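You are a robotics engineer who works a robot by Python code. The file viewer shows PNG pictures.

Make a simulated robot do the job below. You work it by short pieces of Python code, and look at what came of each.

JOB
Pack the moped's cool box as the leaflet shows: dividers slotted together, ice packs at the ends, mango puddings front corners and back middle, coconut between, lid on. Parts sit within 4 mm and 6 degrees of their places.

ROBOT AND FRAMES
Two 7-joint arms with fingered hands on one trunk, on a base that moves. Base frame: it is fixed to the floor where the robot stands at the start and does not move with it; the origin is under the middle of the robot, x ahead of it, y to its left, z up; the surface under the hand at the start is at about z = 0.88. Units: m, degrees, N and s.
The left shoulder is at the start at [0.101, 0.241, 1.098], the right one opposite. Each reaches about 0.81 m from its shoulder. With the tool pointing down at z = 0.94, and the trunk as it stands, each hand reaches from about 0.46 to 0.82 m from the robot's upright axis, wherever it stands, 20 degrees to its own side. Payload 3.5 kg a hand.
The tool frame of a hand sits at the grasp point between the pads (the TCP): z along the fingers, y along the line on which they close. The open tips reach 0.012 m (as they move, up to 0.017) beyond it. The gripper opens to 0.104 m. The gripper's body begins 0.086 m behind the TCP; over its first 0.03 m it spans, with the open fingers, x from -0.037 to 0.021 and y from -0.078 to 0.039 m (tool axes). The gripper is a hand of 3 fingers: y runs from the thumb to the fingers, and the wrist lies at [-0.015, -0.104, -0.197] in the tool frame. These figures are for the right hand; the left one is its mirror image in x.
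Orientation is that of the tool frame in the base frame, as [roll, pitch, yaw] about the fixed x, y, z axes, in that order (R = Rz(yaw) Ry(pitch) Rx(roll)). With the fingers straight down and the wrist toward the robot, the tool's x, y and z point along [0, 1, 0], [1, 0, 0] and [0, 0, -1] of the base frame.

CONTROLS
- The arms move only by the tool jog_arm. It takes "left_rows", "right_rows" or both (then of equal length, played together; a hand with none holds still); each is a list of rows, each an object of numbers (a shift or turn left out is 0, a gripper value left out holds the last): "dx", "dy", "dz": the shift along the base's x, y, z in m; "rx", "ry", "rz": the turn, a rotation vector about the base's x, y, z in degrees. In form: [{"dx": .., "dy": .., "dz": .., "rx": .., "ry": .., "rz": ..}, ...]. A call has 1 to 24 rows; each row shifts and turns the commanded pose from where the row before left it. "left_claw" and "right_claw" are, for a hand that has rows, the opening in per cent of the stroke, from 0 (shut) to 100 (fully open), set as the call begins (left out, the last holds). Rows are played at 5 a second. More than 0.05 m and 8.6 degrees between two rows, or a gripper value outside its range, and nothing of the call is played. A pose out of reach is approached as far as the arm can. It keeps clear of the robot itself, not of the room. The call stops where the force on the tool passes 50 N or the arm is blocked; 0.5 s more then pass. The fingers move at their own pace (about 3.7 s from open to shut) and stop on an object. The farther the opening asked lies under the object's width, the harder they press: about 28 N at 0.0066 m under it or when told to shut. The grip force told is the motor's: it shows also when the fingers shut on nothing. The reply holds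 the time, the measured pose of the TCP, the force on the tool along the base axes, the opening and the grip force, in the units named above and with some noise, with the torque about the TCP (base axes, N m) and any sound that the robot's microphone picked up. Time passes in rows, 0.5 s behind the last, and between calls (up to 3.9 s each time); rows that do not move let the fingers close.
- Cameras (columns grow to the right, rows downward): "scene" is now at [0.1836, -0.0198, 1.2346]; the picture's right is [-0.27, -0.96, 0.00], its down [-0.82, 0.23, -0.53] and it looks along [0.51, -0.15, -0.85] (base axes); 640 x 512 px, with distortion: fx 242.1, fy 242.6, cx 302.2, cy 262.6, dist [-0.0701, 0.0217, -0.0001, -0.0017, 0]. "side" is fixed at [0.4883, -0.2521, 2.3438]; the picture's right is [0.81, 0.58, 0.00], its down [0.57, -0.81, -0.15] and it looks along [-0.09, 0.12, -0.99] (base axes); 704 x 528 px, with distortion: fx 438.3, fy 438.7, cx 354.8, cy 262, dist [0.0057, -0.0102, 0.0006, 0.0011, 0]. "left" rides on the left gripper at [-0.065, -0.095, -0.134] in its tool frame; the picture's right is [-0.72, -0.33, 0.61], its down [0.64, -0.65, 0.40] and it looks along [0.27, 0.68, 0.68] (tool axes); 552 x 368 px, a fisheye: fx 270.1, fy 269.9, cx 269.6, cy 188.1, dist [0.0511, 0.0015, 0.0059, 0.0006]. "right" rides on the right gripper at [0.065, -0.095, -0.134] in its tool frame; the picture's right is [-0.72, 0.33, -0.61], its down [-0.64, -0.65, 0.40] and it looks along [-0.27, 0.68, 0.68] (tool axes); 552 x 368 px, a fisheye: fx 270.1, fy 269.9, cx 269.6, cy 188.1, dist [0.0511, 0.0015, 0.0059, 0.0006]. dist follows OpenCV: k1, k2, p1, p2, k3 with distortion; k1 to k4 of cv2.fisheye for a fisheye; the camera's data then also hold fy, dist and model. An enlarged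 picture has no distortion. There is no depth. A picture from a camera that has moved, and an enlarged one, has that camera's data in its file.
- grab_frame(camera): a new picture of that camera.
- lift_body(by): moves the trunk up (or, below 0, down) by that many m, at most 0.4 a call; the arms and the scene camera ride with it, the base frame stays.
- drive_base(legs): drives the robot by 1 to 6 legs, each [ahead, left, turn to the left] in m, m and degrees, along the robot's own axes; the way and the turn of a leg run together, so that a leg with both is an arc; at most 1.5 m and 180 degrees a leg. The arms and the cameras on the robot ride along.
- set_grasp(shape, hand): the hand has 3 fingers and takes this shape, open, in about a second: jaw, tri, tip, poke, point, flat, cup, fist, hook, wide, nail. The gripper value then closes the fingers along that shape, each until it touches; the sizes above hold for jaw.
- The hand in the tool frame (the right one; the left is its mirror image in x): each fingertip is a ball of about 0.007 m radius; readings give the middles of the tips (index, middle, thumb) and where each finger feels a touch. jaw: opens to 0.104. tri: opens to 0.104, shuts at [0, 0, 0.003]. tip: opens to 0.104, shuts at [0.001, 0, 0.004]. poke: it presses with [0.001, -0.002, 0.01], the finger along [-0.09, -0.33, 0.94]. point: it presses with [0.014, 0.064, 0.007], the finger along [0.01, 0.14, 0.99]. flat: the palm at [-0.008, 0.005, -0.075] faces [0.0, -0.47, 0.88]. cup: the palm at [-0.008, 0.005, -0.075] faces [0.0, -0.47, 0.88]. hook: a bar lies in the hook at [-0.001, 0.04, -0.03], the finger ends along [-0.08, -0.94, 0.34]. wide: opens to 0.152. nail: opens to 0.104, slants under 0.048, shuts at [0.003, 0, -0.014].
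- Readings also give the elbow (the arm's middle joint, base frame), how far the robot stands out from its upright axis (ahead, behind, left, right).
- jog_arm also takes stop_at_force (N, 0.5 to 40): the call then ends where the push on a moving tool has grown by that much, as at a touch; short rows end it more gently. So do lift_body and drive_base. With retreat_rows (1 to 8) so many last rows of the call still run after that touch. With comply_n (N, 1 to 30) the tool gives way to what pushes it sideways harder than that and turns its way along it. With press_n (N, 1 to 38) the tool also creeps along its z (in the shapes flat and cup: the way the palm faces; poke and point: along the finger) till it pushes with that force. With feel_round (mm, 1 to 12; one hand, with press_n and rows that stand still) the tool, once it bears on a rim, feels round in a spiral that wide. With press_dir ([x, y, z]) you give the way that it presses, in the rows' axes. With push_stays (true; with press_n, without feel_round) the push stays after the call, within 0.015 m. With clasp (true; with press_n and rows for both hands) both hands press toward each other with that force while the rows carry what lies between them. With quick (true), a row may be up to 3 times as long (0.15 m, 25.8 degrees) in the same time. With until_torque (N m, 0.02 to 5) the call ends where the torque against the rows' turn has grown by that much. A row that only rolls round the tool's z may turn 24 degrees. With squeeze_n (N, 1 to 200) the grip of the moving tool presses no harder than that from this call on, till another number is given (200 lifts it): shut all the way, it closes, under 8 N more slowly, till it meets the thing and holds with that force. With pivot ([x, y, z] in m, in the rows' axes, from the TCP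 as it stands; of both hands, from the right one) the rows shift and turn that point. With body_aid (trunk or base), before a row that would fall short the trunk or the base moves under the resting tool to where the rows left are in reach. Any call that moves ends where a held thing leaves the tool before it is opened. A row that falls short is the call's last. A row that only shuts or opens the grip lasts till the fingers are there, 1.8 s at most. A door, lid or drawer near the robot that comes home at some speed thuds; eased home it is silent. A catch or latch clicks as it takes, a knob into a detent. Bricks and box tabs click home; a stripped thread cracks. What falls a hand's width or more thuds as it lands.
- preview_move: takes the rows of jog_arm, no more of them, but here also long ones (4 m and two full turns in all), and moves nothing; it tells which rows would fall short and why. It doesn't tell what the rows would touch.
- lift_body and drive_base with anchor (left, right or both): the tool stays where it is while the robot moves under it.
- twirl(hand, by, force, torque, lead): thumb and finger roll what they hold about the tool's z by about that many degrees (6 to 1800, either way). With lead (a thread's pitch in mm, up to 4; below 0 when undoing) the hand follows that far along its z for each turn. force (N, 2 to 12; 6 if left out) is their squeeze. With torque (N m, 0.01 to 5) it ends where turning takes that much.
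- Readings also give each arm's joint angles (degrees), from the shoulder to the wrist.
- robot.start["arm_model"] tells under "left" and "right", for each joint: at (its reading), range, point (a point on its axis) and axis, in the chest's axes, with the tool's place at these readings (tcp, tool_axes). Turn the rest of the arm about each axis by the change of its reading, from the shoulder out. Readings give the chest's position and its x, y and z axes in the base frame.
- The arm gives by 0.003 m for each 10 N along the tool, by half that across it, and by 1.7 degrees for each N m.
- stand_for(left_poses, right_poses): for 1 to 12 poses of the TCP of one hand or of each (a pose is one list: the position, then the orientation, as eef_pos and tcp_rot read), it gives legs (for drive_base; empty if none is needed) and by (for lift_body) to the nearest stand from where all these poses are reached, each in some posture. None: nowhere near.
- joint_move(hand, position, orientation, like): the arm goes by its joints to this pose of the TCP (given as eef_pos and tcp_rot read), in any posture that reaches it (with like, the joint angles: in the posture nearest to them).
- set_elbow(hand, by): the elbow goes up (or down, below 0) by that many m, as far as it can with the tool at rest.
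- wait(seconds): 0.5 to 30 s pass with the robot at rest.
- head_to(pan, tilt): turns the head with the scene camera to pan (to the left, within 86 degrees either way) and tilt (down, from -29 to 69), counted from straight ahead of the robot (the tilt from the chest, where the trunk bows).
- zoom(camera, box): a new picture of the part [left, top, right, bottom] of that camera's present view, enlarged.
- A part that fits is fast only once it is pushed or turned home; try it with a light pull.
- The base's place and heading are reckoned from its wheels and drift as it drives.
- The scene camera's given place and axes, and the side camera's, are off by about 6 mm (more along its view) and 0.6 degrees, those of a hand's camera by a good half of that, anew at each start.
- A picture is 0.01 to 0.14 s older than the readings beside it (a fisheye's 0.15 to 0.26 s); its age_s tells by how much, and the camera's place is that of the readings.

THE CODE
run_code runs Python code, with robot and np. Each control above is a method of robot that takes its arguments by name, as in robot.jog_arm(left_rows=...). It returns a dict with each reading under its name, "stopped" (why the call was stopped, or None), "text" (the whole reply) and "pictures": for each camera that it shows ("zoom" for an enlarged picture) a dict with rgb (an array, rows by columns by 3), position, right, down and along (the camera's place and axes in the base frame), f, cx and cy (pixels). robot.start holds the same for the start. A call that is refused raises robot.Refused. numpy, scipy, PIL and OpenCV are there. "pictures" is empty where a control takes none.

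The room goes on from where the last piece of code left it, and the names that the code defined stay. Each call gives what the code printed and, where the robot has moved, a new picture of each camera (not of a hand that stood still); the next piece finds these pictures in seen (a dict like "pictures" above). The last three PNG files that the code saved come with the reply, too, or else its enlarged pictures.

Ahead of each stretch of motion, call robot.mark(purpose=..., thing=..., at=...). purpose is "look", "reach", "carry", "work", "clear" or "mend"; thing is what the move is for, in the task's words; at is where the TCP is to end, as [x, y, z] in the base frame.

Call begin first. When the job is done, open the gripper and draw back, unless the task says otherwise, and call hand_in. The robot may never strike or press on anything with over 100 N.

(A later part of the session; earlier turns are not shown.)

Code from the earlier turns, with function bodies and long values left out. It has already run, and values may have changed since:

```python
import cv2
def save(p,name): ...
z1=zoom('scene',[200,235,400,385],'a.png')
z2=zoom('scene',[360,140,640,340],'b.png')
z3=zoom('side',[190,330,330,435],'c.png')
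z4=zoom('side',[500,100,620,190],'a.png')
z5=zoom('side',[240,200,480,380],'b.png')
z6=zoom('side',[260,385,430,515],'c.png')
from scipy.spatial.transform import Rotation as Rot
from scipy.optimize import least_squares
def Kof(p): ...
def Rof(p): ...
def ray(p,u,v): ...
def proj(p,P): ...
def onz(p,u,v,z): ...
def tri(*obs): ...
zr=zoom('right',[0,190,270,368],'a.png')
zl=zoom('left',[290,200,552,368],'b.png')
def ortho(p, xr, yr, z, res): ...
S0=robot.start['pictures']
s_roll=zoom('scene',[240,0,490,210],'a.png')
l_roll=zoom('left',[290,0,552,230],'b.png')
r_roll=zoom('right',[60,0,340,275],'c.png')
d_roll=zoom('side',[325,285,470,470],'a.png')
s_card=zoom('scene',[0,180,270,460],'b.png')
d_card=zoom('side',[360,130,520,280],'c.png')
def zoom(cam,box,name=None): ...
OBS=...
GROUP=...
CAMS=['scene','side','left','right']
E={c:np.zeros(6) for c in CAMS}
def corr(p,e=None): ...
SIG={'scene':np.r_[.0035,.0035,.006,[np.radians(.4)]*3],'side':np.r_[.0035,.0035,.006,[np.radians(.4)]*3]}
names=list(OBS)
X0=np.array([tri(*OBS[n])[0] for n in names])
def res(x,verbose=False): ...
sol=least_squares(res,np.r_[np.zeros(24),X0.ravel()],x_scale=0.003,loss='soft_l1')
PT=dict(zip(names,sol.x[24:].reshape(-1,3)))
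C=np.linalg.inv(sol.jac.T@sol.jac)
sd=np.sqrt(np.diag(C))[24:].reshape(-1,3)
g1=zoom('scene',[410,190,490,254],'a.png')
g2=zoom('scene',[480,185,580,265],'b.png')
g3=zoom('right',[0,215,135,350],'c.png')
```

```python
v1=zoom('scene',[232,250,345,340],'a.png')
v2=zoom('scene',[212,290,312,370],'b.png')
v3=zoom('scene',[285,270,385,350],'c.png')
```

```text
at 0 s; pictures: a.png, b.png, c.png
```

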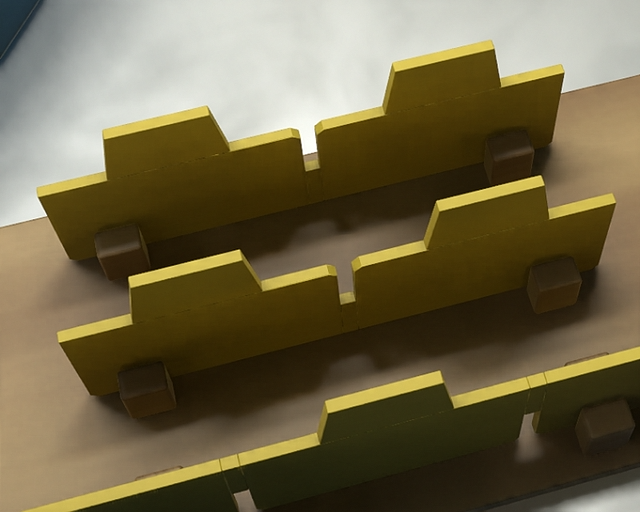

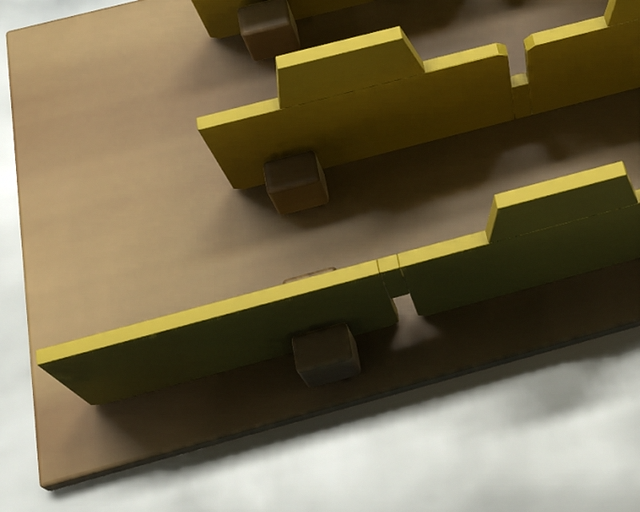

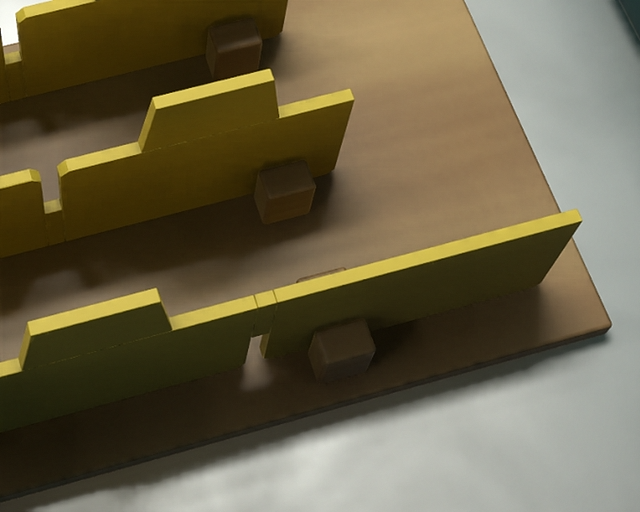

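```python
def onplane(p,u,v,P0,n):
    o,d=ray(p,u,v); n=np.array(n,float); return o+d*((np.array(P0)-o)@n)/(d@n)
cv1,cv2_,cv3=corr(v1),corr(v2),corr(v3)
zt=0.8855
def plate(bl,br,pts):
    A=onz(*bl,zt);B=onz(*br,zt); d=(A-B)/np.linalg.norm(A-B); n=np.cross(d,[0,0,1]); M=(A+B)/2
    print('bottom',A,B,'len',np.linalg.norm(A-B),'yaw',np.degrees(np.arctan2(n[1],n[0])),'mid',M)
    for nm,(p,u,v) in pts.items():
        P=onplane(p,u,v,A,n); print('  ',nm,P,'s=%.4f h=%.4f'%((P-M)@d,P[2]-zt))
print('mid'); plate((cv1,91,396),(cv1,598,266),dict(tl=(cv1,59,342),tr=(cv1,615,202),tabL1=(cv1,130,286),tabL2=(cv1,243,259),tabR1=(cv1,439,210),tabR2=(cv1,544,185),s1=(cv1,337,276),s2=(cv1,354,272),sb1=(cv1,341,305),sb2=(cv1,355,302)))
print('far'); plate((cv1,72,260),(cv1,551,143),dict(tl=(cv1,39,197),tr=(cv1,564,72),tabL1=(cv1,104,138),tabL2=(cv1,210,113),tabR1=(cv1,394,70),tabR2=(cv1,495,48)))
print('long'); plate((cv2_,92,405),(cv3,540,285),dict(tl=(cv2_,39,365),tr=(cv3,582,221),tab1=(cv2_,497,209),tab2=(cv2_,627,175),s1=(cv2_,392,298),s2=(cv2_,410,294),s3=(cv3,251,338),s4=(cv3,268,334),sb1=(cv2_,397,322),sb2=(cv2_,424,316)))
print('thick',onz(cv3,577,209,0.9155)-onz(cv3,582,221,0.9155), onz(cv1,57,332,0.9155)-onz(cv1,59,342,0.9155))
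# box frame
cB=(PT['boxFL']+PT['boxNL']+PT['boxFR']+PT['boxNR'])/4
ey=(PT['boxFL']+PT['boxNL']-PT['boxFR']-PT['boxNR']); ey[2]=0; ey/=np.linalg.norm(ey); ex=np.cross(ey,[0,0,1])
print('box',cB,np.degrees(np.arctan2(ex[1],ex[0])))
def inb(P): return np.array([(P-cB)@ex,(P-cB)@ey,P[2]])
cg1,cg2,cg3,czr,cz2,cz5=[corr(p) for p in (g1,g2,g3,zr,z2,z5)]
for n in ['boxFL','boxNL','boxFR','boxNR']: print(n,inb(PT[n]))
print('inner',[inb(onz(cz2,u,v,cB[2])) for u,v in [(76,180),(197,362),(594,256),(409,109)]])
X,r=tri((cg2,174,92),(czr,452,292)); print('partition R far top',inb(X),r)
X,r=tri((cg3,415,150),(cz5,281,310)); print('partition L far top',inb(X),r)
X,r=tri((cg3,141,411),(cz5,186,239)); print('partition L near top',inb(X),r)
W=cB+ex*0.0715
for nm,(p,u,v) in dict(part_top=(cg2,172,92),part_top2=(cg2,180,90),part_bot=(cg2,73,196),g1a=(cg1,187,203),g1b=(cg1,241,190),g1bot=(cg1,111,319),g2a=(cg1,469,140),g2b=(cg1,519,128),g2bot=(cg1,374,257)).items():
    print(nm,inb(onplane(p,u,v,W,ex)))
```

```text
mid
bottom [0.3227 0.0302 0.8855] [ 0.321  -0.1102  0.8855] len 0.1404733169817852 yaw -0.6632496110342391 mid [ 0.3219 -0.04    0.8855]
   tl [0.3227 0.0301 0.9246] s=0.0701 h=0.0391
   tr [ 0.321  -0.1097  0.9251] s=-0.0697 h=0.0396
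   tabL1 [0.3224 0.0095 0.9454] s=0.0495 h=0.0599
   tabL2 [ 0.3221 -0.0166  0.945 ] s=0.0234 h=0.0595
   tabR1 [ 0.3216 -0.0634  0.9453] s=-0.0234 h=0.0598
   tabR2 [ 0.3213 -0.0892  0.9448] s=-0.0492 h=0.0593
   s1 [ 0.3219 -0.0378  0.9225] s=0.0022 h=0.0370
   s2 [ 0.3218 -0.0421  0.9223] s=-0.0021 h=0.0368
   sb1 [ 0.3219 -0.038   0.9038] s=0.0020 h=0.0183
   sb2 [ 0.3218 -0.0417  0.9034] s=-0.0017 h=0.0179
far
bottom [0.3626 0.0293 0.8855] [ 0.3613 -0.1105  0.8855] len 0.139800303415348 yaw -0.5568334851721068 mid [ 0.3619 -0.0406  0.8855]
   tl [0.3626 0.0295 0.9243] s=0.0701 h=0.0388
   tr [ 0.3613 -0.1105  0.9245] s=-0.0698 h=0.0390
   tabL1 [0.3624 0.009  0.9451] s=0.0496 h=0.0596
   tabL2 [ 0.3622 -0.0171  0.9452] s=0.0235 h=0.0597
   tabR1 [ 0.3617 -0.0637  0.9453] s=-0.0231 h=0.0598
   tabR2 [ 0.3615 -0.0901  0.9446] s=-0.0494 h=0.0591
long
bottom [0.2831 0.0676 0.8855] [ 0.2804 -0.1468  0.8855] len 0.21442917123205205 yaw -0.7203509605960896 mid [ 0.2817 -0.0396  0.8855]
   tl [0.283  0.0676 0.9235] s=0.1071 h=0.0380
   tr [ 0.2804 -0.1464  0.9253] s=-0.1068 h=0.0398
   tab1 [ 0.2819 -0.0264  0.9447] s=0.0132 h=0.0592
   tab2 [ 0.2815 -0.0525  0.9446] s=-0.0130 h=0.0591
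   s1 [ 0.2822 -0.0013  0.905 ] s=0.0383 h=0.0195
   s2 [ 0.2821 -0.0051  0.9044] s=0.0344 h=0.0189
   s3 [ 0.2813 -0.0739  0.9051] s=-0.0343 h=0.0196
   s4 [ 0.2812 -0.0778  0.9047] s=-0.0383 h=0.0192
   sb1 [ 0.2822 -0.0003  0.8858] s=0.0393 h=0.0003
   sb2 [ 0.2821 -0.0064  0.8847] s=0.0332 h=-0.0008
thick [ 0.0029 -0.0001  0.    ] [0.0027 0.0001 0.    ]
box [ 0.3277 -0.3502  0.9814] -0.6258233702474703
boxFL [0.0744 0.1389 0.9813]
boxNL [-0.0744  0.1395  0.9815]
boxFR [ 0.0741 -0.1389  0.9814]
boxNR [-0.0741 -0.1395  0.9814]
inner [array([0.0693, 0.136 , 0.9814]), array([-0.0708,  0.1359,  0.9814]), array([-0.0716, -0.1344,  0.9814]), array([ 0.0705, -0.1355,  0.9814])]
partition R far top [ 0.065  -0.0963  0.9463] [0.0002, 0.0002]
partition L far top [0.0657 0.1076 0.9606] [0.0005, 0.0005]
partition L near top [-0.0679  0.1089  0.9445] [0.0018, 0.0018]
part_top [ 0.0715 -0.1093  0.9373]
part_top2 [ 0.0715 -0.1121  0.9374]
part_bot [ 0.0715 -0.1102  0.8927]
g1a [0.0715 0.043  0.9329]
g1b [0.0715 0.0294 0.9333]
g1bot [0.0715 0.0426 0.8923]
g2a [ 0.0715 -0.0301  0.9331]
g2b [ 0.0715 -0.0432  0.9335]
g2bot [ 0.0715 -0.0305  0.8931]
at 0 s; pictures: none, as the robot has not moved
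```

```python
i1=zoom('scene',[165,185,285,285],'a.png')
i2=zoom('side',[365,220,440,280],'b.png')
i3=zoom('left',[330,245,430,365],'c.png')
```

```text
at 0 s; pictures: a.png, b.png, c.png
```

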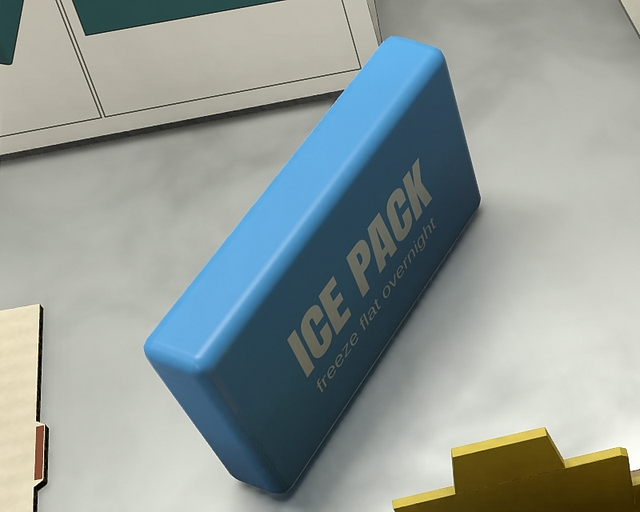

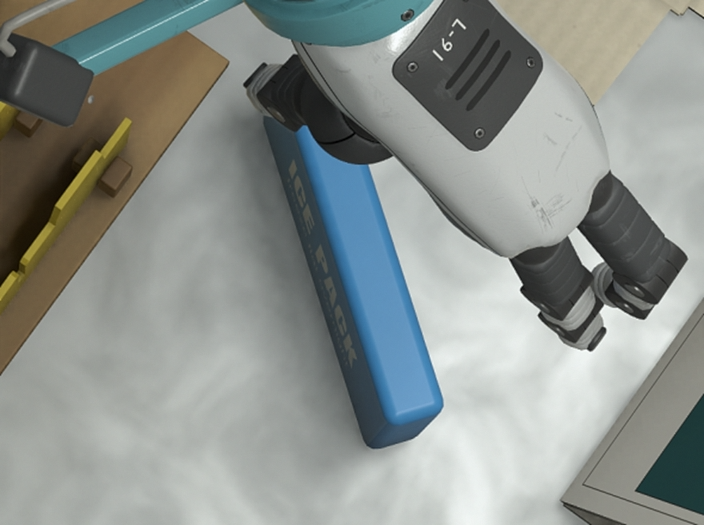

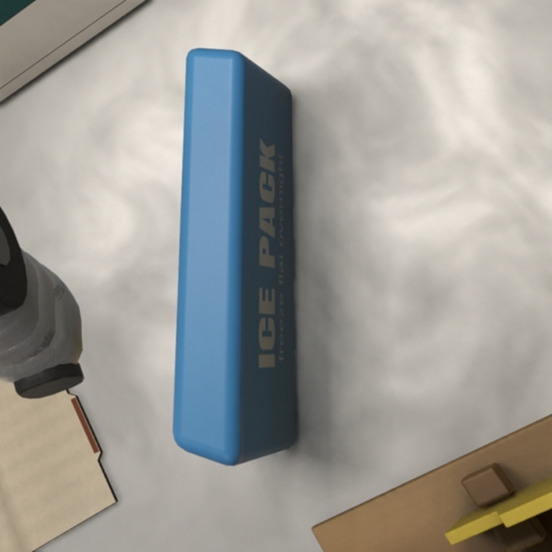

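```python
i4=zoom('scene',[420,95,555,200],'a.png')
i5=zoom('scene',[540,160,640,280],'b.png')
i6=zoom('side',[285,345,355,400],'c.png')
```

```text
at 0 s; pictures: a.png, b.png, c.png
```

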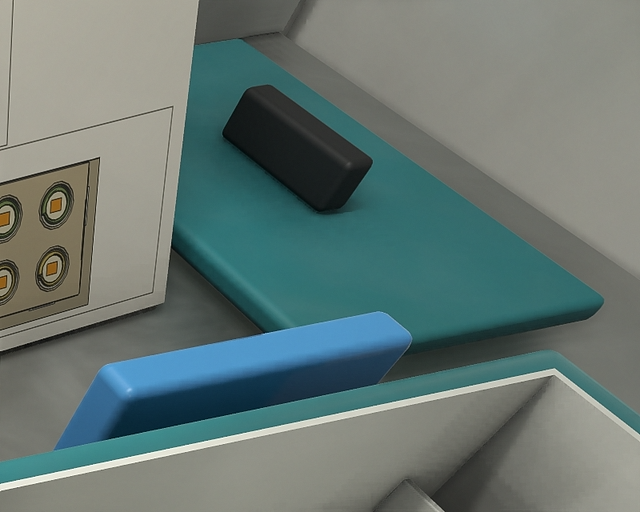

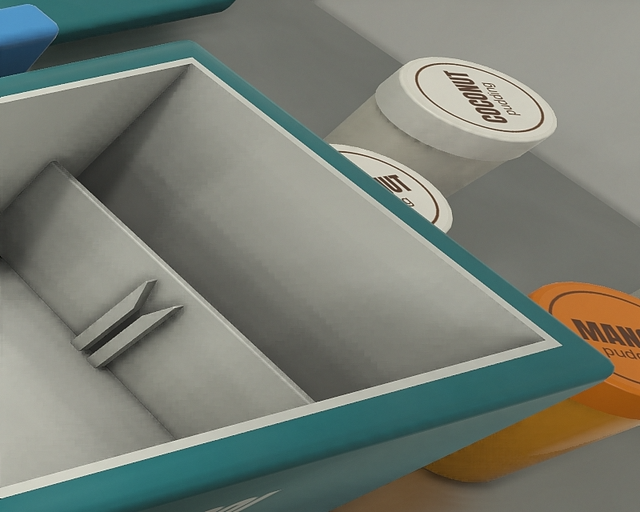

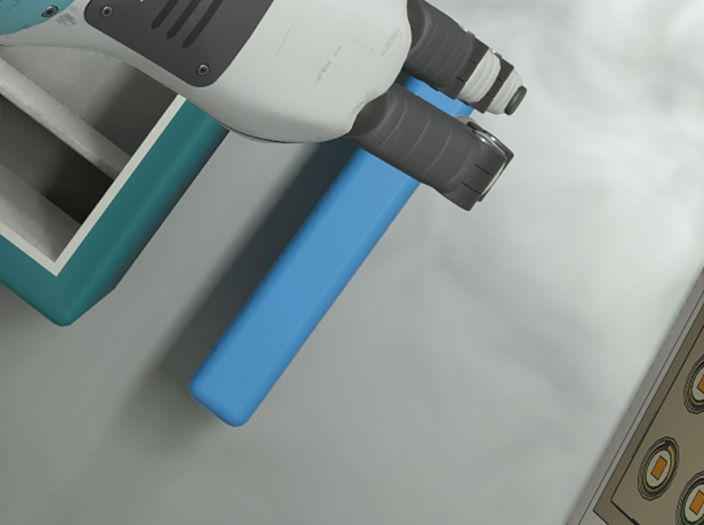

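```python
def rays(p,uv):
    uv=np.array(uv,float); assert 'dist' not in p
    d=np.c_[(uv[:,0]-p['cx'])/p['f'],(uv[:,1]-p['cy'])/p['f'],np.ones(len(uv))]@Rof(p).T
    return np.array(p['position']),d/np.linalg.norm(d,axis=1,keepdims=True)
def hsv(p): return cv2.cvtColor(cv2.GaussianBlur(p['rgb'],(3,3),0),cv2.COLOR_RGB2HSV).astype(int)
def outline(mask,seed,step=6,excl=None):
    n,lab=cv2.connectedComponents(mask.astype(np.uint8)); m=(lab==lab[int(seed[1]),int(seed[0])]).astype(np.uint8)
    c=max(cv2.findContours(m,cv2.RETR_EXTERNAL,cv2.CHAIN_APPROX_NONE)[0],key=len)[:,0][::step]
    H,W=mask.shape; k=(c[:,0]>1)&(c[:,0]<W-2)&(c[:,1]>1)&(c[:,1]<H-2)
    if excl is not None: k&=~excl(c[:,0],c[:,1])
    return c[k].astype(float)
def blue(p):
    h=hsv(p); return (h[...,0]>=96)&(h[...,0]<=112)&(h[...,1]>75)
def sd_box(P,c,yaw,half,r):
    cs,sn=np.cos(yaw),np.sin(yaw); Q=P-c; L=np.stack([Q[...,0]*cs+Q[...,1]*sn,-Q[...,0]*sn+Q[...,1]*cs,Q[...,2]],-1)
    q=np.abs(L)-(np.array(half)-r); return np.linalg.norm(np.maximum(q,0),axis=-1)+np.minimum(q.max(-1),0)-r
def minsd(o,d,f,c,span=0.2):
    t0=(np.array(c)-o)@d.T; lo=t0-span; hi=t0+span
    for _ in range(40):
        a=lo+(hi-lo)*0.382;b=lo+(hi-lo)*0.618
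        k=f(o+d*a[:,None])<f(o+d*b[:,None]); hi=np.where(k,b,hi); lo=np.where(k,lo,a)
    return f(o+d*lo[:,None])
ZT=0.8805
ob1=[rays(corr(i1),outline(blue(i1),(300,200))),rays(corr(i2),outline(blue(i2),(380,300),excl=lambda u,v:v<175)),rays(corr(i3),outline(blue(i3),(210,250)))]
def r1(x,ob): 
    c=np.array([x[0],x[1],ZT+x[5]]); return np.concatenate([minsd(o,d,lambda P:sd_box(P,c,x[2],x[3:6],x[6]),c) for o,d in ob])/0.0003
s=least_squares(r1,[0.48,0.04,np.radians(-45),0.065,0.01,0.035,0.004],args=(ob1,),loss='soft_l1',x_scale=0.01,diff_step=1e-4)
ICE1=s.x; print('ice1',s.x,np.degrees(s.x[2]),np.std(s.fun))
ob2=[rays(corr(i4),outline(blue(i4),(250,350),excl=lambda u,v:v>440-(u-55)*0.21)),rays(corr(i6),outline(blue(i6),(300,280),excl=lambda u,v:v<195))]
s=least_squares(lambda x:r1(np.r_[x,ICE1[3:]],ob2),[0.46,-0.43,np.radians(90)],loss='soft_l1',x_scale=0.01,diff_step=1e-4)
ICE2=np.r_[s.x,ICE1[3:]]; print('ice2',s.x,np.degrees(s.x[2]),np.std(s.fun))
cz3,cz4,cz6,ci4,ci5=[corr(p) for p in (z3,z4,z6,i4,i5)]
print('c3',tri((ci5,479,98),(cz3,311,412))); print('m1',tri((czr,486,504),(cz3,233,198))); print('c1',tri((czr,509,387),(cz3,364,252)))
zc=0.958
for n,(p,u,v) in dict(m1=(cz3,233,198),c1=(cz3,364,252),c2=(cz3,126,349),c3=(cz3,311,412),m2=(cz4,254,383),m3=(cz4,557,281)).items(): print(n,onz(p,u,v,zc))
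print('dia',np.linalg.norm(onz(cz3,265,412,zc)-onz(cz3,357,412,zc)))
print('handle near top',tri((ci4,361,162),(cz6,254,265)),'far top',tri((ci4,259,86),(cz6,345,339)))
print('lid corner',tri((ci4,604,297),(cz6,81,268)),tri((ci4,240,39),(cz6,394,513)))
```

```text
ice1 [ 0.4638  0.0383 -0.6648  0.0681  0.0076  0.037  -0.1227] -38.08792260192591 8.943750147407595
ice2 [ 0.4683 -0.4323  1.5469] 88.63317656985699 8.95640441135935
c3 (array([ 0.3738, -0.6553,  0.9457]), [0.0002, 0.0002])
m1 (array([ 0.2562, -0.5838,  0.9371]), [0.0015, 0.0015])
c1 (array([ 0.3425, -0.5602,  0.9461]), [0.0002, 0.0002])
m1 [ 0.2581 -0.5789  0.958 ]
c1 [ 0.3436 -0.5576  0.958 ]
c2 [ 0.26   -0.6883  0.958 ]
c3 [ 0.3747 -0.6518  0.958 ]
m2 [0.6796 0.525  0.958 ]
m3 [0.787  0.6751 0.958 ]
dia 0.05608209125797717
handle near top (array([ 0.6132, -0.6257,  0.93  ]), [0.0004, 0.0004]) far top (array([ 0.7004, -0.6289,  0.9289]), [0.0003, 0.0003])
lid corner (array([ 0.5085, -0.7131,  0.9011]), [0.0008, 0.0008]) (array([ 0.8079, -0.7169,  0.8995]), [0.0001, 0.0001])
at 0 s; pictures: none, as the robot has not moved
```

```python
def draw(p,pts,col=(255,0,0),im=None,r=1):
    im=p['rgb'].copy() if im is None else im
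    for u,v in np.atleast_2d(pts): cv2.circle(im,(int(round(u*16)),int(round(v*16))),r*16,col,-1,cv2.LINE_AA,4)
    return im
def sheet(ims,name,h=420):
    save(np.hstack([cv2.resize(i,(int(i.shape[1]*h/i.shape[0]),h),interpolation=cv2.INTER_AREA) for i in ims]),name)
o1=[(i1,outline(blue(i1),(300,200))),(i2,outline(blue(i2),(380,300),excl=lambda u,v:v<175)),(i3,outline(blue(i3),(210,250)))]
sheet([draw(p,c,r=2) for p,c in o1],'a.png')
def minsd(o,d,f,c,span=0.2):
    t0=d@(np.array(c)-o); lo=t0-span; hi=t0+span
    for _ in range(45):
        a=lo+(hi-lo)*0.382;b=lo+(hi-lo)*0.618
        k=f(o+d*a[:,None])<f(o+d*b[:,None]); hi=np.where(k,b,hi); lo=np.where(k,lo,a)
    return f(o+d*lo[:,None])
s=least_squares(lambda x:r1(np.r_[x,0.004],ob1),[0.464,0.038,np.radians(-40),0.065,0.01,0.035],x_scale=0.01)
print(s.x,np.degrees(s.x[2]),np.std(s.fun)); print(np.round(s.fun[::4],1))
```

```text
[ 0.4638  0.0374 -0.6568  0.0694  0.0087  0.038 ] -37.63175825288998 11.674413228880889
[ -2.1  -0.5  -0.5   0.2   0.2   0.3   0.4   0.4   0.5   0.6   1.3   0.7   1.4   1.5   1.8   2.1   2.3   1.8   1.2   2.8   6.4  18.8  20.   19.9  19.1  19.3
  18.6  18.8  17.3  17.4  16.3  16.1  16.   15.8  14.2  13.5  12.7  13.1  14.1  13.3  13.5  13.6  14.7  14.8  15.   14.1  14.3   7.6   7.8   8.    8.1   8.3
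   8.4  -2.1  -3.6 -14.  -14.9 -13.   -4.2 -12.7  -9.8  -7.6  -7.8  -8.9  -8.8  -7.9  -4.5   5.    2.4   2.8   2.6  -6.8  -7.2  -1.8  -2.   -1.1  -1.3  -1.5
  -0.6  -0.8  -1.1  -0.1  -0.4  -0.9  -0.6  -0.3  -0.1   0.2   0.5   0.8  -0.2   0.1   0.4   0.6   0.9   1.1   1.4   1.6   0.8   2.4   2.9   6.5  -1.4 -20.7
  -6.6   0.9 -13.  -17.2 -14.2 -14.2 -13.1 -27.  -27.1 -25.1 -27.2  -9.  -26.2 -25.2 -26.3 -18.9 -26.4 -26.4 -20.   -4.3  -8.1  -9.3  -7.1  -0.5  -5.1  -6.6]
at 0 s; pictures: a.png
```

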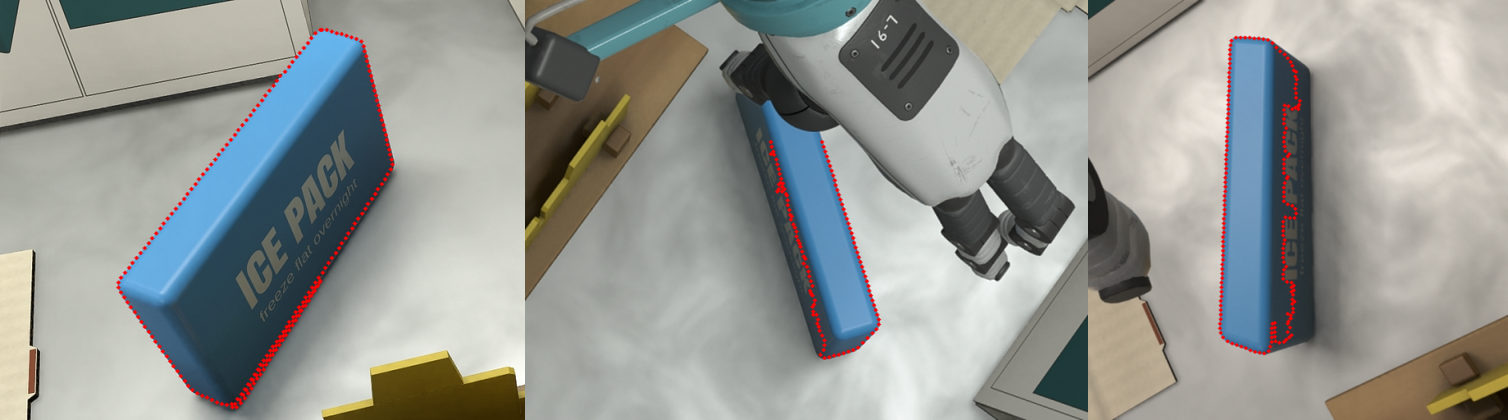

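```python
a=o1[0][1]; a=a[~((a[:,0]>235)&(a[:,1]>205)&(a[:,0]+a[:,1]*0.67>560))]
a=np.r_[a,[[289,490],[340,416],[400,326],[450,252],[479,208],[260,489]]]
b=o1[1][1]; b=b[b[:,0]>365+(b[:,1]-175)*0.28]; b=np.r_[b,[[366,444],[314,283],[268,135],[395,444]]]
c=o1[2][1]; c=c[c[:,0]<235]; c=np.r_[c,[[292,97],[295,270],[298,440],[268,456],[266,70]]]
ob1=[rays(corr(i1),a),rays(corr(i2),b),rays(corr(i3),c)]
s=least_squares(lambda x:r1(np.r_[x,0.004],ob1),[0.464,0.038,np.radians(-40),0.065,0.01,0.035],x_scale=0.01,loss='soft_l1')
ICE1=np.r_[s.x,0.004]; print(s.x,np.degrees(s.x[2]),np.std(s.fun))
s=least_squares(lambda x:r1(np.r_[x,ICE1[3:]],ob2),[0.46,-0.43,np.radians(90)],loss='soft_l1',x_scale=0.01)
ICE2=np.r_[s.x,ICE1[3:]]; print('ice2',s.x,np.degrees(s.x[2]),np.median(np.abs(s.fun)))
# arm model
AM=robot.start['arm_model']
def fk(side,q,full=False):
    m=AM[side]; R=np.eye(3); t=np.zeros(3); pts=[]; axs=[]
    for i in range(7):
        a=np.array(m['axis'][i]);a=a/np.linalg.norm(a);p=np.array(m['point'][i])
        pts.append(R@p+t); axs.append(R@a)
        th=np.radians(q[i]-m['at'][i]); Kx=np.array([[0,-a[2],a[1]],[a[2],0,-a[0]],[-a[1],a[0],0]])
        Ri=np.eye(3)+np.sin(th)*Kx+(1-np.cos(th))*Kx@Kx
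        t=R@(p-Ri@p)+t; R=R@Ri
    P=R@np.array(m['tcp'])+t; T=R@np.array(m['tool_axes']).T
    return (P,T,np.array(pts),np.array(axs)) if full else (P,T)
st=robot.start
Rc=np.array(st['chest axes']).T; pc=np.array(st['chest position'])
for sd_ in ('left','right'):
    P,T,pts,axs=fk(sd_,st[sd_+'_joint angles'],True); print(sd_,Rc@P+pc,st[sd_+'_eef_pos']); print(Rc@T); print(pts@Rc.T+pc); print('axis7 in tool',T.T@axs[6],'j6 in tool',T.T@(pts[5]-P))
print(st['text'])
```

```text
[ 0.4611  0.0363 -0.6606  0.0686  0.011   0.0383] -37.848786370766824 0.8331089333830104
ice2 [ 0.4652 -0.4308  1.5519] 88.92013543813964 1.233646916053051
left [0.48   0.0119 1.1906] [0.4795, 0.0105, 1.1904]
[[-0.0006  1.      0.0005]
 [ 1.      0.0006  0.0009]
 [ 0.001   0.0005 -1.    ]]
[[0.1004 0.1739 1.0986]
 [0.1004 0.2409 1.0986]
 [0.181  0.2556 1.1371]
 [0.367  0.2646 1.2405]
 [0.3871 0.1918 1.2958]
 [0.3755 0.0267 1.3878]
 [0.4086 0.0268 1.3439]]
axis7 in tool [ 0.     -0.6018 -0.7987] j6 in tool [ 0.015  -0.1044 -0.1973]
right [ 0.4247 -0.3477  1.2288] [0.4257, -0.3474, 1.2263]
[[ 0.0013  0.9999  0.0002]
 [ 1.     -0.0013  0.0005]
 [ 0.0005  0.0002 -0.9999]]
[[ 0.1004 -0.1731  1.0986]
 [ 0.1004 -0.2401  1.0986]
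 [ 0.1337 -0.3209  1.1222]
 [ 0.2223 -0.4977  1.2012]
 [ 0.2621 -0.4701  1.2813]
 [ 0.3202 -0.3627  1.4259]
 [ 0.3533 -0.3627  1.382 ]]
axis7 in tool [-0.0001  0.6017  0.7986] j6 in tool [-0.0151 -0.1044 -0.1972]
time_s: 0.0
left_eef_pos: [0.4795, 0.0105, 1.1904]
left_tcp_rot: [-179.9, 0.1, 90.0]
left_force: [-0.8, -0.8, -0.6]
left_wrist_torque: [0.0, -0.01, -0.02]
left_grip_width: 0.1038
left_finger_force: 0.1
left_shape: jaw
left_fingertips: [[-0.0065, 0.058, 0.0039], [0.0111, 0.0588, 0.0036], [0.0003, -0.0595, 0.0025]]
left_joint angles: [128.5, 9.3, -62.3, 89.4, 77.1, -115.2, 74.4]
left_elbow: [0.3682, 0.2648, 1.24]
right_eef_pos: [0.4257, -0.3474, 1.2263]
right_tcp_rot: [179.9, 0.0, 90.0]
right_force: [0.5, 0.4, 0.5]
right_wrist_torque: [0.0, 0.0, -0.01]
right_grip_width: 0.1037
right_finger_force: 0.0
right_shape: jaw
right_fingertips: [[0.0051, 0.0584, 0.0022], [-0.0109, 0.0592, 0.0042], [-0.0011, -0.0589, 0.0022]]
right_joint angles: [138.4, 63.2, -63.0, 101.2, -85.5, 115.2, -141.1]
right_elbow: [0.2211, -0.4987, 1.2008]
trunk travel left (down, up): [-0.197, 0.558]
robot x, y, heading: [-0.0016, 0.0013, 0.1]
stands out: [0.556, 0.24, 0.332, 0.57]
chest position: [0.0809, 0.0004, 1.1031]
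chest axes: [[0.9743, 0.0, -0.2251], [0.0, 1.0, 0.0], [0.2251, 0.0, 0.9743]]
head pan, tilt: [-16.0, 58.0]
at 0 s; pictures: none, as the robot has not moved
```

```python
def pose(x,y,z,psi): return [x,y,z,180,0,psi]
def sf(**k):
    try:
        r=robot.stand_for(**k); return r if r is None else r.get('text',r)
    except Exception as e: return 'ERR '+str(e)
div=[pose(0.323,-0.0765,0.937,90),pose(0.363,-0.077,0.937,90),pose(0.283,-0.04,0.937,90),pose(0.364,-0.314,0.944,180),pose(0.364,-0.387,0.944,180),pose(0.328,-0.35,0.944,90),pose(0.364,-0.387,1.06,180),pose(0.328,-0.35,1.06,90),pose(0.283,-0.04,1.06,90)]
print(sf(right_poses=div))
for p in div: print(p,sf(right_poses=[p]))
print('left ice',sf(left_poses=[pose(0.461,0.036,0.955,52),pose(0.329,-0.226,0.99,0),pose(0.329,-0.226,1.08,0)]))
print('right ice',sf(right_poses=[pose(0.465,-0.431,0.955,90),pose(0.327,-0.474,0.99,180),pose(0.327,-0.474,1.08,180)]))
print('right ice b',sf(right_poses=[pose(0.465,-0.431,0.955,90),pose(0.327,-0.474,0.99,0),pose(0.327,-0.474,1.08,0)]))
print('lid',sf(right_poses=[pose(0.657,-0.627,0.92,90),pose(0.328,-0.35,1.01,180)]))
```

```text
legs: [[-0.075, 0.0, 0.0]]
by: 0.0
[0.323, -0.0765, 0.937, 180, 0, 90] legs: [[-0.075, 0.0, 0.0]]
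by: 0.0
[0.363, -0.077, 0.937, 180, 0, 90] legs: []
by: 0.1
[0.283, -0.04, 0.937, 180, 0, 90] legs: [[-0.075, 0.0, 0.0]]
by: 0.0
[0.364, -0.314, 0.944, 180, 0, 180] legs: []
by: 0.0
[0.364, -0.387, 0.944, 180, 0, 180] legs: []
by: 0.0
[0.328, -0.35, 0.944, 180, 0, 90] legs: [[0.0, 0.075, 0.0]]
by: 0.0
[0.364, -0.387, 1.06, 180, 0, 180] legs: []
by: 0.0
[0.328, -0.35, 1.06, 180, 0, 90] legs: []
by: 0.0
[0.283, -0.04, 1.06, 180, 0, 90] legs: [[-0.075, 0.0, 0.0]]
by: 0.0
left ice legs: []
by: 0.0
right ice legs: []
by: 0.0
right ice b legs: []
by: 0.0
lid legs: [[-0.075, -0.3, 0.0], [0.0, 0.0, 15.0]]
by: -0.1
at 0 s; pictures: scene, side
```

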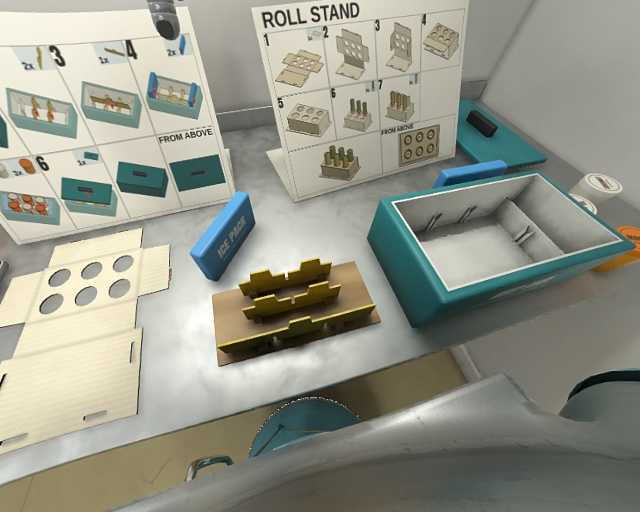

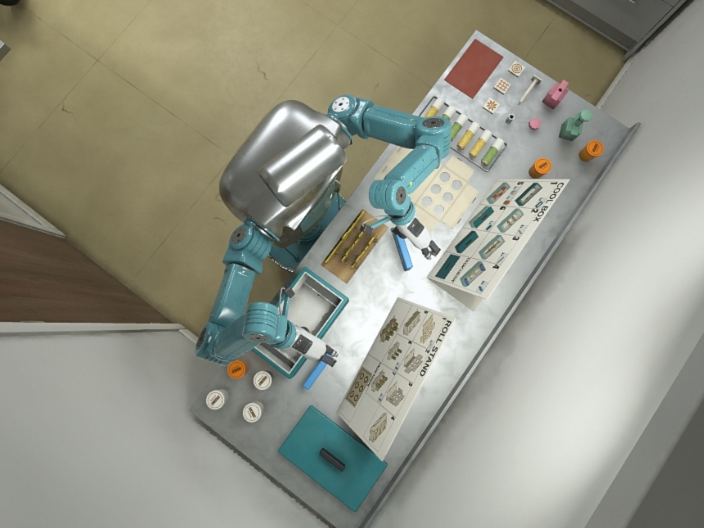

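```python
def Rt(psi): return Rot.from_euler('xyz',[180,0,psi],degrees=True).as_matrix()
def chest(bx=0,by=0,hd=0,lift=0,pitch=13.0):
    Rz=Rot.from_euler('z',hd,degrees=True).as_matrix()
    return Rz@Rot.from_euler('y',pitch,degrees=True).as_matrix(), np.array([bx,by,1.1031+lift])+Rz@[0.0809,0,0]
def ik(side,P,R,q0,ch,iters=60,ns=1.0):
    Rc,pc=ch; Pt=Rc.T@(np.array(P)-pc); Rr=Rc.T@R; q=np.array(q0,float); rg=np.array(AM[side]['range']); mid=rg.mean(1); hw=(rg[:,1]-rg[:,0])/2
    for it in range(iters):
        p,T,pts,axs=fk(side,q,True)
        e=np.r_[Pt-p,0.3*Rot.from_matrix(Rr@T.T).as_rotvec()]
        J=np.r_[np.cross(axs,p-pts).T,0.3*axs.T]; Jp=J.T@np.linalg.inv(J@J.T+1e-4*np.eye(6))
        dq=np.degrees(Jp@e)
        if it<iters-5 and ns:
            m=hw-np.abs(q-mid); g=-np.sign(q-mid)*np.exp(-(m-m.min())/10)*4*ns
            dq+=(np.eye(7)-Jp@J)@g
        q+=dq/max(1,np.abs(dq).max()/12)
    p,T,pts,axs=fk(side,q,True)
    return q,(hw-np.abs(q-mid)).min(),np.linalg.norm(Pt-p),pts@Rc.T+pc
qR=st['right_joint angles'];qL=st['left_joint angles']
tests={'short':((0.323,-0.0765,0.937),90),'long':((0.283,-0.04,0.937),90),'longUp':((0.283,-0.04,1.05),90),'sIn':((0.364,-0.387,0.944),180),'sUp':((0.364,-0.314,1.05),180),'lIn':((0.328,-0.35,0.944),90),'lUp':((0.328,-0.35,1.05),90),'ice':((0.465,-0.431,0.95),90),'iceUp':((0.327,-0.474,1.07),180),'m1':((0.258,-0.58,0.94),45),'c2':((0.26,-0.69,0.94),45),'c2up':((0.26,-0.69,1.06),45),'pud':((0.29,-0.28,1.06),45),'lid':((0.657,-0.627,0.92),0),'lid2':((0.657,-0.627,0.92),180)}
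for stand in [(-0.1,0,0,0),(-0.15,0,0,0.1),(-0.12,-0.1,0,0.15),(-0.1,0,0,0.2)]:
    print(stand)
    for n,(P,psi) in tests.items():
        q,m,e,pts=ik('right',P,Rt(psi),qR,chest(*stand)); print('  %-7s'%n,np.round(q),'m %.0f e %.3f'%(m,e),'elbow',np.round(pts[3],2))
```

```text
(-0.1, 0, 0, 0)
  short   [ 123.   29. -100.  137. -113.   88.  -70.] m 7 e 0.000 elbow [ 0.26 -0.36  1.19]
  long    [ 128.   18. -101.  139. -108.   89.  -58.] m 5 e 0.000 elbow [ 0.27 -0.31  1.22]
  longUp  [143.  22. -90. 130. -87.  89. -72.] m 14 e 0.000 elbow [ 0.22 -0.33  1.28]
  sIn     [  87.   74.  -62.   88.  -59.   93. -252.] m -80 e 0.000 elbow [ 0.11 -0.52  1.08]
  sUp     [  90.   61.  -42.   92.  -62.  105. -228.] m -56 e 0.000 elbow [ 0.17 -0.49  1.08]
  lIn     [ 105.   93.  -82.  139. -109.   71. -131.] m 5 e 0.000 elbow [ 0.01 -0.54  1.1 ]
  lUp     [ 118.   86.  -71.  131.  -93.   89. -136.] m 13 e 0.000 elbow [ 0.04 -0.54  1.12]
  ice     [ 107.   77.  -86.  100. -103.   64. -154.] m 18 e 0.000 elbow [ 0.1  -0.53  1.11]
  iceUp   [ 100.   72.  -49.   70.  -62.  122. -252.] m -80 e 0.000 elbow [ 0.12 -0.52  1.11]
  m1      [ 101.  116.  -81.  123. -115.   74. -125.] m 21 e 0.000 elbow [-0.1  -0.52  1.11]
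  c2      [  91.  113.  -76.   98. -106.   61. -144.] m 28 e 0.000 elbow [-0.09 -0.53  1.12]
  c2up    [  97.  105.  -55.   89. -106.   87. -154.] m 18 e 0.000 elbow [-0.05 -0.54  1.12]
  pud     [ 156.   58. -107.  138.  -83.  108.  -64.] m 6 e 0.000 elbow [ 0.12 -0.48  1.24]
  lid     [ 103.   27.  -89.    7. -130.   73. -107.] m 5 e 0.100 elbow [ 0.28 -0.35  1.1 ]
  lid2    [ 107.   45.  -65.   18.  -82.  102. -281.] m -109 e 0.211 elbow [ 0.23 -0.44  1.13]
(-0.15, 0, 0, 0.1)
  short   [ 109.   28. -110.  126. -133.   82.  -73.] m 18 e 0.000 elbow [ 0.23 -0.36  1.22]
  long    [ 112.   18. -112.  129. -130.   85.  -61.] m 15 e 0.000 elbow [ 0.24 -0.31  1.23]
  longUp  [ 129.   21. -103.  130. -108.   84.  -69.] m 14 e 0.000 elbow [ 0.21 -0.32  1.32]
  sIn     [  79.   64.  -65.   73.  -64.   86. -264.] m -92 e 0.000 elbow [ 0.1  -0.5   1.15]
  sUp     [  85.   59.  -54.   85.  -67.   94. -242.] m -70 e 0.000 elbow [ 0.12 -0.49  1.16]
  lIn     [  92.   84.  -91.  128. -128.   57. -124.] m 16 e 0.000 elbow [ 0.01 -0.54  1.19]
  lUp     [ 105.   84.  -81.  129. -110.   72. -133.] m 15 e 0.000 elbow [ 0.01 -0.54  1.2 ]
  ice     [ 102.   68.  -98.   87. -106.   46. -154.] m 18 e 0.000 elbow [ 0.09 -0.51  1.19]
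  iceUp   [  93.   69.  -60.   64.  -64.  108. -266.] m -94 e 0.000 elbow [ 0.08 -0.51  1.19]
  m1      [  87.  104.  -90.  115. -129.   58. -109.] m 29 e 0.000 elbow [-0.1  -0.54  1.21]
  c2      [  71.  102.  -77.   90. -112.   43. -131.] m 41 e 0.000 elbow [-0.08 -0.54  1.22]
  c2up    [  95.  103.  -73.   90. -109.   68. -145.] m 27 e 0.000 elbow [-0.09 -0.54  1.21]
  pud     [ 137.   57. -114.  138. -105.  100.  -59.] m 6 e 0.000 elbow [ 0.11 -0.48  1.29]
  lid     [  94.   27.  -91.   10. -127.   63.  -97.] m 8 e 0.135 elbow [ 0.23 -0.35  1.15]
  lid2    [  96.   44.  -65.   20.  -75.   91. -282.] m -110 e 0.247 elbow [ 0.18 -0.43  1.18]
(-0.12, -0.1, 0, 0.15)
  short   [ 105.    5. -115.  114. -133.   84.  -60.] m 28 e 0.000 elbow [ 0.28 -0.34  1.25]
  long    [ 103.   -4. -113.  114. -131.   89.  -54.] m 19 e 0.000 elbow [ 0.28 -0.29  1.24]
  longUp  [ 125.   -2. -105.  118. -110.   85.  -57.] m 21 e 0.000 elbow [ 0.26 -0.3   1.35]
  sIn     [  73.   63.  -70.   93.  -69.   68. -250.] m -78 e 0.000 elbow [ 0.12 -0.6   1.18]
  sUp     [  80.   57.  -59.  103.  -73.   78. -228.] m -56 e 0.000 elbow [ 0.16 -0.58  1.19]
  lIn     [  84.   69.  -96.  137. -149.   70.  -99.] m 7 e 0.000 elbow [ 0.11 -0.61  1.2 ]
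  lUp     [ 100.   72.  -87.  142. -126.   79. -106.] m 2 e 0.000 elbow [ 0.1  -0.62  1.24]
  ice     [  92.   64.  -95.  103. -128.   51. -126.] m 36 e 0.000 elbow [ 0.14 -0.6   1.22]
  iceUp   [  88.   78.  -68.   95.  -57.   86. -253.] m -81 e 0.000 elbow [ 0.07 -0.63  1.24]
  m1      [  92.  101. -106.  133. -148.   67.  -84.] m 11 e 0.000 elbow [-0.05 -0.64  1.25]
  c2      [  85.  106.  -99.  114. -137.   48. -102.] m 27 e 0.000 elbow [-0.07 -0.64  1.26]
  c2up    [  97.  112.  -84.  118. -119.   67. -122.] m 26 e 0.000 elbow [-0.1  -0.63  1.26]
  pud     [ 134.   30. -117.  139. -100.   95.  -31.] m 5 e 0.000 elbow [ 0.22 -0.47  1.38]
  lid     [  90.   25.  -92.   20. -128.   72.  -85.] m 18 e 0.099 elbow [ 0.26 -0.44  1.19]
  lid2    [  94.   32.  -70.    5.  -71.   90. -291.] m -119 e 0.189 elbow [ 0.25 -0.48  1.22]
(-0.1, 0, 0, 0.2)
  short   [  97.   23. -122.  127. -151.   83.  -60.] m 13 e 0.000 elbow [ 0.29 -0.33  1.26]
  long    [ 100.   10. -125.  128. -146.   89.  -48.] m 16 e 0.000 elbow [ 0.3  -0.27  1.26]
  longUp  [ 115.   14. -111.  138. -127.   91.  -52.] m 6 e 0.000 elbow [ 0.3  -0.29  1.35]
  sIn     [  72.   69.  -78.   80.  -58.   68. -273.] m -101 e 0.000 elbow [ 0.12 -0.51  1.24]
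  sUp     [  79.   71.  -69.   99.  -64.   74. -249.] m -77 e 0.000 elbow [ 0.12 -0.52  1.26]
  lIn     [  78.   85. -101.  129. -156.   47. -106.] m 8 e 0.000 elbow [ 0.05 -0.54  1.27]
  lUp     [  94.   93.  -94.  138. -130.   58. -123.] m 6 e 0.000 elbow [ 0.01 -0.54  1.29]
  ice     [  89.   72. -101.   93. -121.   34. -140.] m 32 e 0.000 elbow [ 0.12 -0.52  1.26]
  iceUp   [  91.   83.  -83.   80.  -54.   88. -275.] m -103 e 0.000 elbow [ 0.07 -0.54  1.29]
  m1      [  93.  105. -116.  114. -150.   45.  -92.] m 14 e 0.000 elbow [-0.06 -0.54  1.3 ]
  c2      [  67.  101.  -95.   89. -128.   24. -111.] m 36 e 0.000 elbow [-0.02 -0.54  1.31]
  c2up    [  74.  112.  -81.   97. -109.   41. -134.] m 35 e 0.000 elbow [-0.07 -0.53  1.34]
  pud     [ 108.   61. -107.  149. -127.  107.  -48.] m -5 e 0.000 elbow [ 0.17 -0.49  1.3 ]
  lid     [  85.   34.  -95.   21. -125.   61.  -86.] m 19 e 0.124 elbow [ 0.25 -0.38  1.21]
  lid2    [  90.   40.  -70.    8.  -68.   89. -295.] m -123 e 0.229 elbow [ 0.25 -0.41  1.25]
at 0 s; pictures: none, as the robot has not moved
```

```python
tests={'short':((0.323,-0.0765,0.937),90),'long':((0.283,-0.04,0.937),90),'longUp':((0.283,-0.04,1.05),90),'longMid':((0.30,-0.22,1.05),90),'sIn':((0.291,-0.387,0.944),0),'sUp':((0.291,-0.387,1.05),0),'sUp2':((0.291,-0.314,1.05),0),'lIn':((0.328,-0.35,0.944),90),'lUp':((0.328,-0.35,1.05),90),'ice':((0.465,-0.431,0.95),90),'ice^':((0.465,-0.431,1.07),90),'iceUp':((0.327,-0.474,1.07),0),'ice1':((0.461,0.036,0.95),142),'ice1^':((0.461,0.036,1.05),142),'ice1Up':((0.329,-0.226,1.07),0),'m1':((0.258,-0.58,0.94),45),'c2':((0.26,-0.69,0.94),45),'c2up':((0.26,-0.69,1.06),45),'pud':((0.29,-0.28,1.06),45),'pudFR':((0.29,-0.423,1.06),135),'pudFR0':((0.29,-0.423,0.95),135),'pudBL':((0.365,-0.277,1.06),-45)}
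for stand in [(-0.19,0,0,0.1),(-0.19,-0.06,0,0.13),(-0.19,-0.06,0,0.0)]:
    print(stand)
    for n,(P,psi) in tests.items():
        q,m,e,pts=ik('right',P,Rt(psi),qR,chest(*stand)); print('  %-7s'%n,np.round(q),'m %.0f e %.3f'%(m,e),'elbow',np.round(pts[3],2))
```

```text
(-0.19, 0, 0, 0.1)
  short   [ 109.   28. -109.  118. -132.   77.  -80.] m 26 e 0.000 elbow [ 0.19 -0.36  1.22]
  long    [ 111.   20. -112.  122. -130.   81.  -69.] m 22 e 0.000 elbow [ 0.2  -0.32  1.23]
  longUp  [ 128.   22. -104.  123. -110.   81.  -76.] m 21 e 0.000 elbow [ 0.18 -0.33  1.31]
  longMid [ 111.   61.  -88.  132. -116.   82. -107.] m 12 e 0.000 elbow [ 0.08 -0.49  1.22]
  sIn     [ 120.   55. -123.  112. -109.  100.  -34.] m 15 e 0.000 elbow [ 0.1  -0.47  1.24]
  sUp     [ 139.   55. -126.  112.  -97.  106.  -41.] m 9 e 0.000 elbow [ 0.08 -0.47  1.3 ]
  sUp2    [ 140.   41. -128.  113.  -87.  102.  -30.] m 13 e 0.000 elbow [ 0.11 -0.42  1.33]
  lIn     [  92.   78.  -89.  120. -126.   57. -127.] m 24 e 0.000 elbow [ 0.   -0.53  1.18]
  lUp     [ 106.   78.  -83.  120. -110.   71. -135.] m 24 e 0.000 elbow [ 0.   -0.53  1.21]
  ice     [ 101.   60.  -96.   74. -101.   46. -160.] m 12 e 0.000 elbow [ 0.09 -0.49  1.19]
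  ice^    [ 110.   59.  -87.   73.  -99.   64. -164.] m 8 e 0.000 elbow [ 0.09 -0.49  1.22]
  iceUp   [ 135.   61. -120.   97. -108.  106.  -62.] m 9 e 0.000 elbow [ 0.06 -0.49  1.27]
  ice1    [  97.    8.  -90.   59.  -94.   49. -181.] m -9 e 0.000 elbow [ 0.21 -0.25  1.17]
  ice1^   [ 105.    8.  -82.   59.  -92.   61. -181.] m -9 e 0.000 elbow [ 0.21 -0.25  1.21]
  ice1Up  [ 140.   22. -127.   97.  -76.  100.  -30.] m 15 e 0.000 elbow [ 0.15 -0.33  1.36]
  m1      [  81.   97.  -82.  108. -128.   59. -109.] m 36 e 0.000 elbow [-0.1  -0.54  1.21]
  c2      [  79.   95.  -81.   83. -113.   47. -134.] m 38 e 0.000 elbow [-0.08 -0.54  1.2 ]
  c2up    [ 101.   95.  -77.   83. -112.   70. -145.] m 27 e 0.000 elbow [-0.09 -0.54  1.2 ]
  pud     [ 137.   53. -116.  129. -107.   96.  -64.] m 15 e 0.000 elbow [ 0.09 -0.47  1.3 ]
  pudFR   [ 101.   87.  -77.  100.  -68.   70. -214.] m -42 e 0.000 elbow [-0.05 -0.54  1.2 ]
  pudFR0  [  93.   87.  -90.  100.  -68.   51. -223.] m -51 e 0.000 elbow [-0.05 -0.54  1.19]
  pudBL   [ 127.   20. -127.   64.  -64.  113.  -13.] m 2 e 0.000 elbow [ 0.18 -0.32  1.3 ]
(-0.19, -0.06, 0, 0.13)
  short   [ 106.   15. -111.  109. -132.   76.  -74.] m 32 e 0.000 elbow [ 0.21 -0.35  1.23]
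  long    [ 107.    7. -112.  111. -131.   81.  -66.] m 30 e 0.000 elbow [ 0.21 -0.31  1.24]
  longUp  [ 124.    9. -106.  114. -112.   81.  -71.] m 30 e 0.000 elbow [ 0.19 -0.32  1.33]
  longMid [ 112.   48.  -95.  131. -122.   83.  -94.] m 13 e 0.000 elbow [ 0.13 -0.51  1.26]
  sIn     [ 116.   44. -124.  111. -105.   97.  -23.] m 18 e 0.000 elbow [ 0.14 -0.49  1.27]
  sUp     [ 135.   44. -128.  114.  -92.  101.  -30.] m 14 e 0.000 elbow [ 0.12 -0.49  1.34]
  sUp2    [ 135.   30. -127.  111.  -83.   98.  -21.] m 17 e 0.000 elbow [ 0.15 -0.43  1.36]
  lIn     [  89.   69.  -92.  122. -136.   61. -114.] m 22 e 0.000 elbow [ 0.04 -0.57  1.19]
  lUp     [ 103.   70.  -86.  125. -119.   72. -121.] m 19 e 0.000 elbow [ 0.04 -0.57  1.23]
  ice     [ 101.   56. -102.   80. -111.   44. -144.] m 28 e 0.000 elbow [ 0.1  -0.53  1.21]
  ice^    [ 111.   57.  -94.   82. -103.   60. -151.] m 21 e 0.000 elbow [ 0.1  -0.54  1.25]
  iceUp   [ 134.   54. -124.  102. -102.  103.  -49.] m 12 e 0.000 elbow [ 0.09 -0.53  1.32]
  ice1    [  94.   -5.  -90.   43.  -94.   47. -185.] m -13 e 0.000 elbow [ 0.2  -0.24  1.18]
  ice1^   [ 103.   -4.  -84.   47.  -93.   57. -182.] m -10 e 0.000 elbow [ 0.21 -0.25  1.23]
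  ice1Up  [ 135.   12. -126.   92.  -73.   98.  -25.] m 17 e 0.000 elbow [ 0.17 -0.34  1.37]
  m1      [  86.   93.  -92.  117. -137.   64.  -95.] m 27 e 0.000 elbow [-0.08 -0.6   1.22]
  c2      [  75.   95.  -82.   96. -125.   48. -115.] m 39 e 0.000 elbow [-0.09 -0.6   1.23]
  c2up    [  76.   99.  -62.   99. -114.   66. -128.] m 44 e 0.000 elbow [-0.1  -0.6   1.25]
  pud     [ 134.   39. -119.  128. -105.   93.  -51.] m 16 e 0.000 elbow [ 0.13 -0.47  1.35]
  pudFR   [  97.   85.  -78.  110.  -75.   61. -203.] m -31 e 0.000 elbow [-0.04 -0.6   1.23]
  pudFR0  [  88.   84.  -90.  108.  -79.   43. -209.] m -37 e 0.000 elbow [-0.03 -0.6   1.21]
  pudBL   [ 123.   12. -126.   61.  -61.  111.   -8.] m 4 e 0.000 elbow [ 0.2  -0.34  1.32]
(-0.19, -0.06, 0, 0.0)
  short   [ 123.   17. -104.  112. -112.   79.  -81.] m 32 e 0.000 elbow [ 0.19 -0.36  1.2 ]
  long    [ 126.   10. -104.  114. -109.   81.  -73.] m 30 e 0.000 elbow [ 0.19 -0.32  1.21]
  longUp  [138.  12. -96. 107. -94.  84. -85.] m 31 e 0.000 elbow [ 0.16 -0.33  1.27]
  longMid [ 134.   46.  -94.  123.  -98.   85. -103.] m 21 e 0.000 elbow [ 0.11 -0.5   1.22]
  sIn     [ 139.   44. -128.  113.  -89.  102.  -32.] m 13 e 0.000 elbow [ 0.11 -0.49  1.22]
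  sUp     [ 154.   40. -129.  106.  -79.  109.  -42.] m 6 e 0.000 elbow [ 0.08 -0.48  1.28]
  sUp2    [ 153.   28. -128.  103.  -70.  106.  -35.] m 9 e 0.000 elbow [ 0.1  -0.42  1.3 ]
  lIn     [ 107.   70.  -85.  124. -115.   75. -123.] m 20 e 0.000 elbow [ 0.04 -0.57  1.11]
  lUp     [ 127.   66.  -89.  117.  -99.   83. -128.] m 27 e 0.000 elbow [ 0.05 -0.56  1.16]
  ice     [ 111.   57.  -93.   82. -103.   61. -151.] m 21 e 0.000 elbow [ 0.1  -0.54  1.12]
  ice^    [ 122.   51.  -87.   72.  -98.   76. -158.] m 14 e 0.000 elbow [ 0.11 -0.52  1.17]
  iceUp   [ 150.   48. -126.   93.  -92.  111.  -61.] m 4 e 0.000 elbow [ 0.07 -0.51  1.25]
  ice1    [ 105.   -5.  -82.   45.  -92.   60. -182.] m -10 e 0.000 elbow [ 0.21 -0.25  1.11]
  ice1^   [ 115.  -11.  -74.   30.  -90.   71. -190.] m -18 e 0.000 elbow [ 0.19 -0.21  1.17]
  ice1Up  [ 150.    9. -127.   83.  -62.  106.  -39.] m 9 e 0.000 elbow [ 0.13 -0.33  1.31]
  m1      [  99.   96.  -79.  119. -120.   83. -111.] m 25 e 0.000 elbow [-0.09 -0.6   1.1 ]
  c2      [  78.   99.  -61.   99. -114.   68. -129.] m 43 e 0.000 elbow [-0.1  -0.6   1.12]
  c2up    [ 116.   90.  -72.   91. -115.   93. -142.] m 22 e 0.000 elbow [-0.06 -0.6   1.11]
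  pud     [ 150.   39. -112.  119.  -88.   99.  -65.] m 16 e 0.000 elbow [ 0.09 -0.47  1.28]
  pudFR   [ 104.   77.  -60.  102.  -72.   85. -196.] m -24 e 0.000 elbow [ 0.   -0.59  1.11]
  pudFR0  [  98.   85.  -76.  110.  -74.   64. -202.] m -30 e 0.000 elbow [-0.03 -0.6   1.1 ]
  pudBL   [ 133.    8. -122.   49.  -60.  127.  -16.] m -12 e 0.000 elbow [ 0.18 -0.32  1.23]
at 0 s; pictures: none, as the robot has not moved
```

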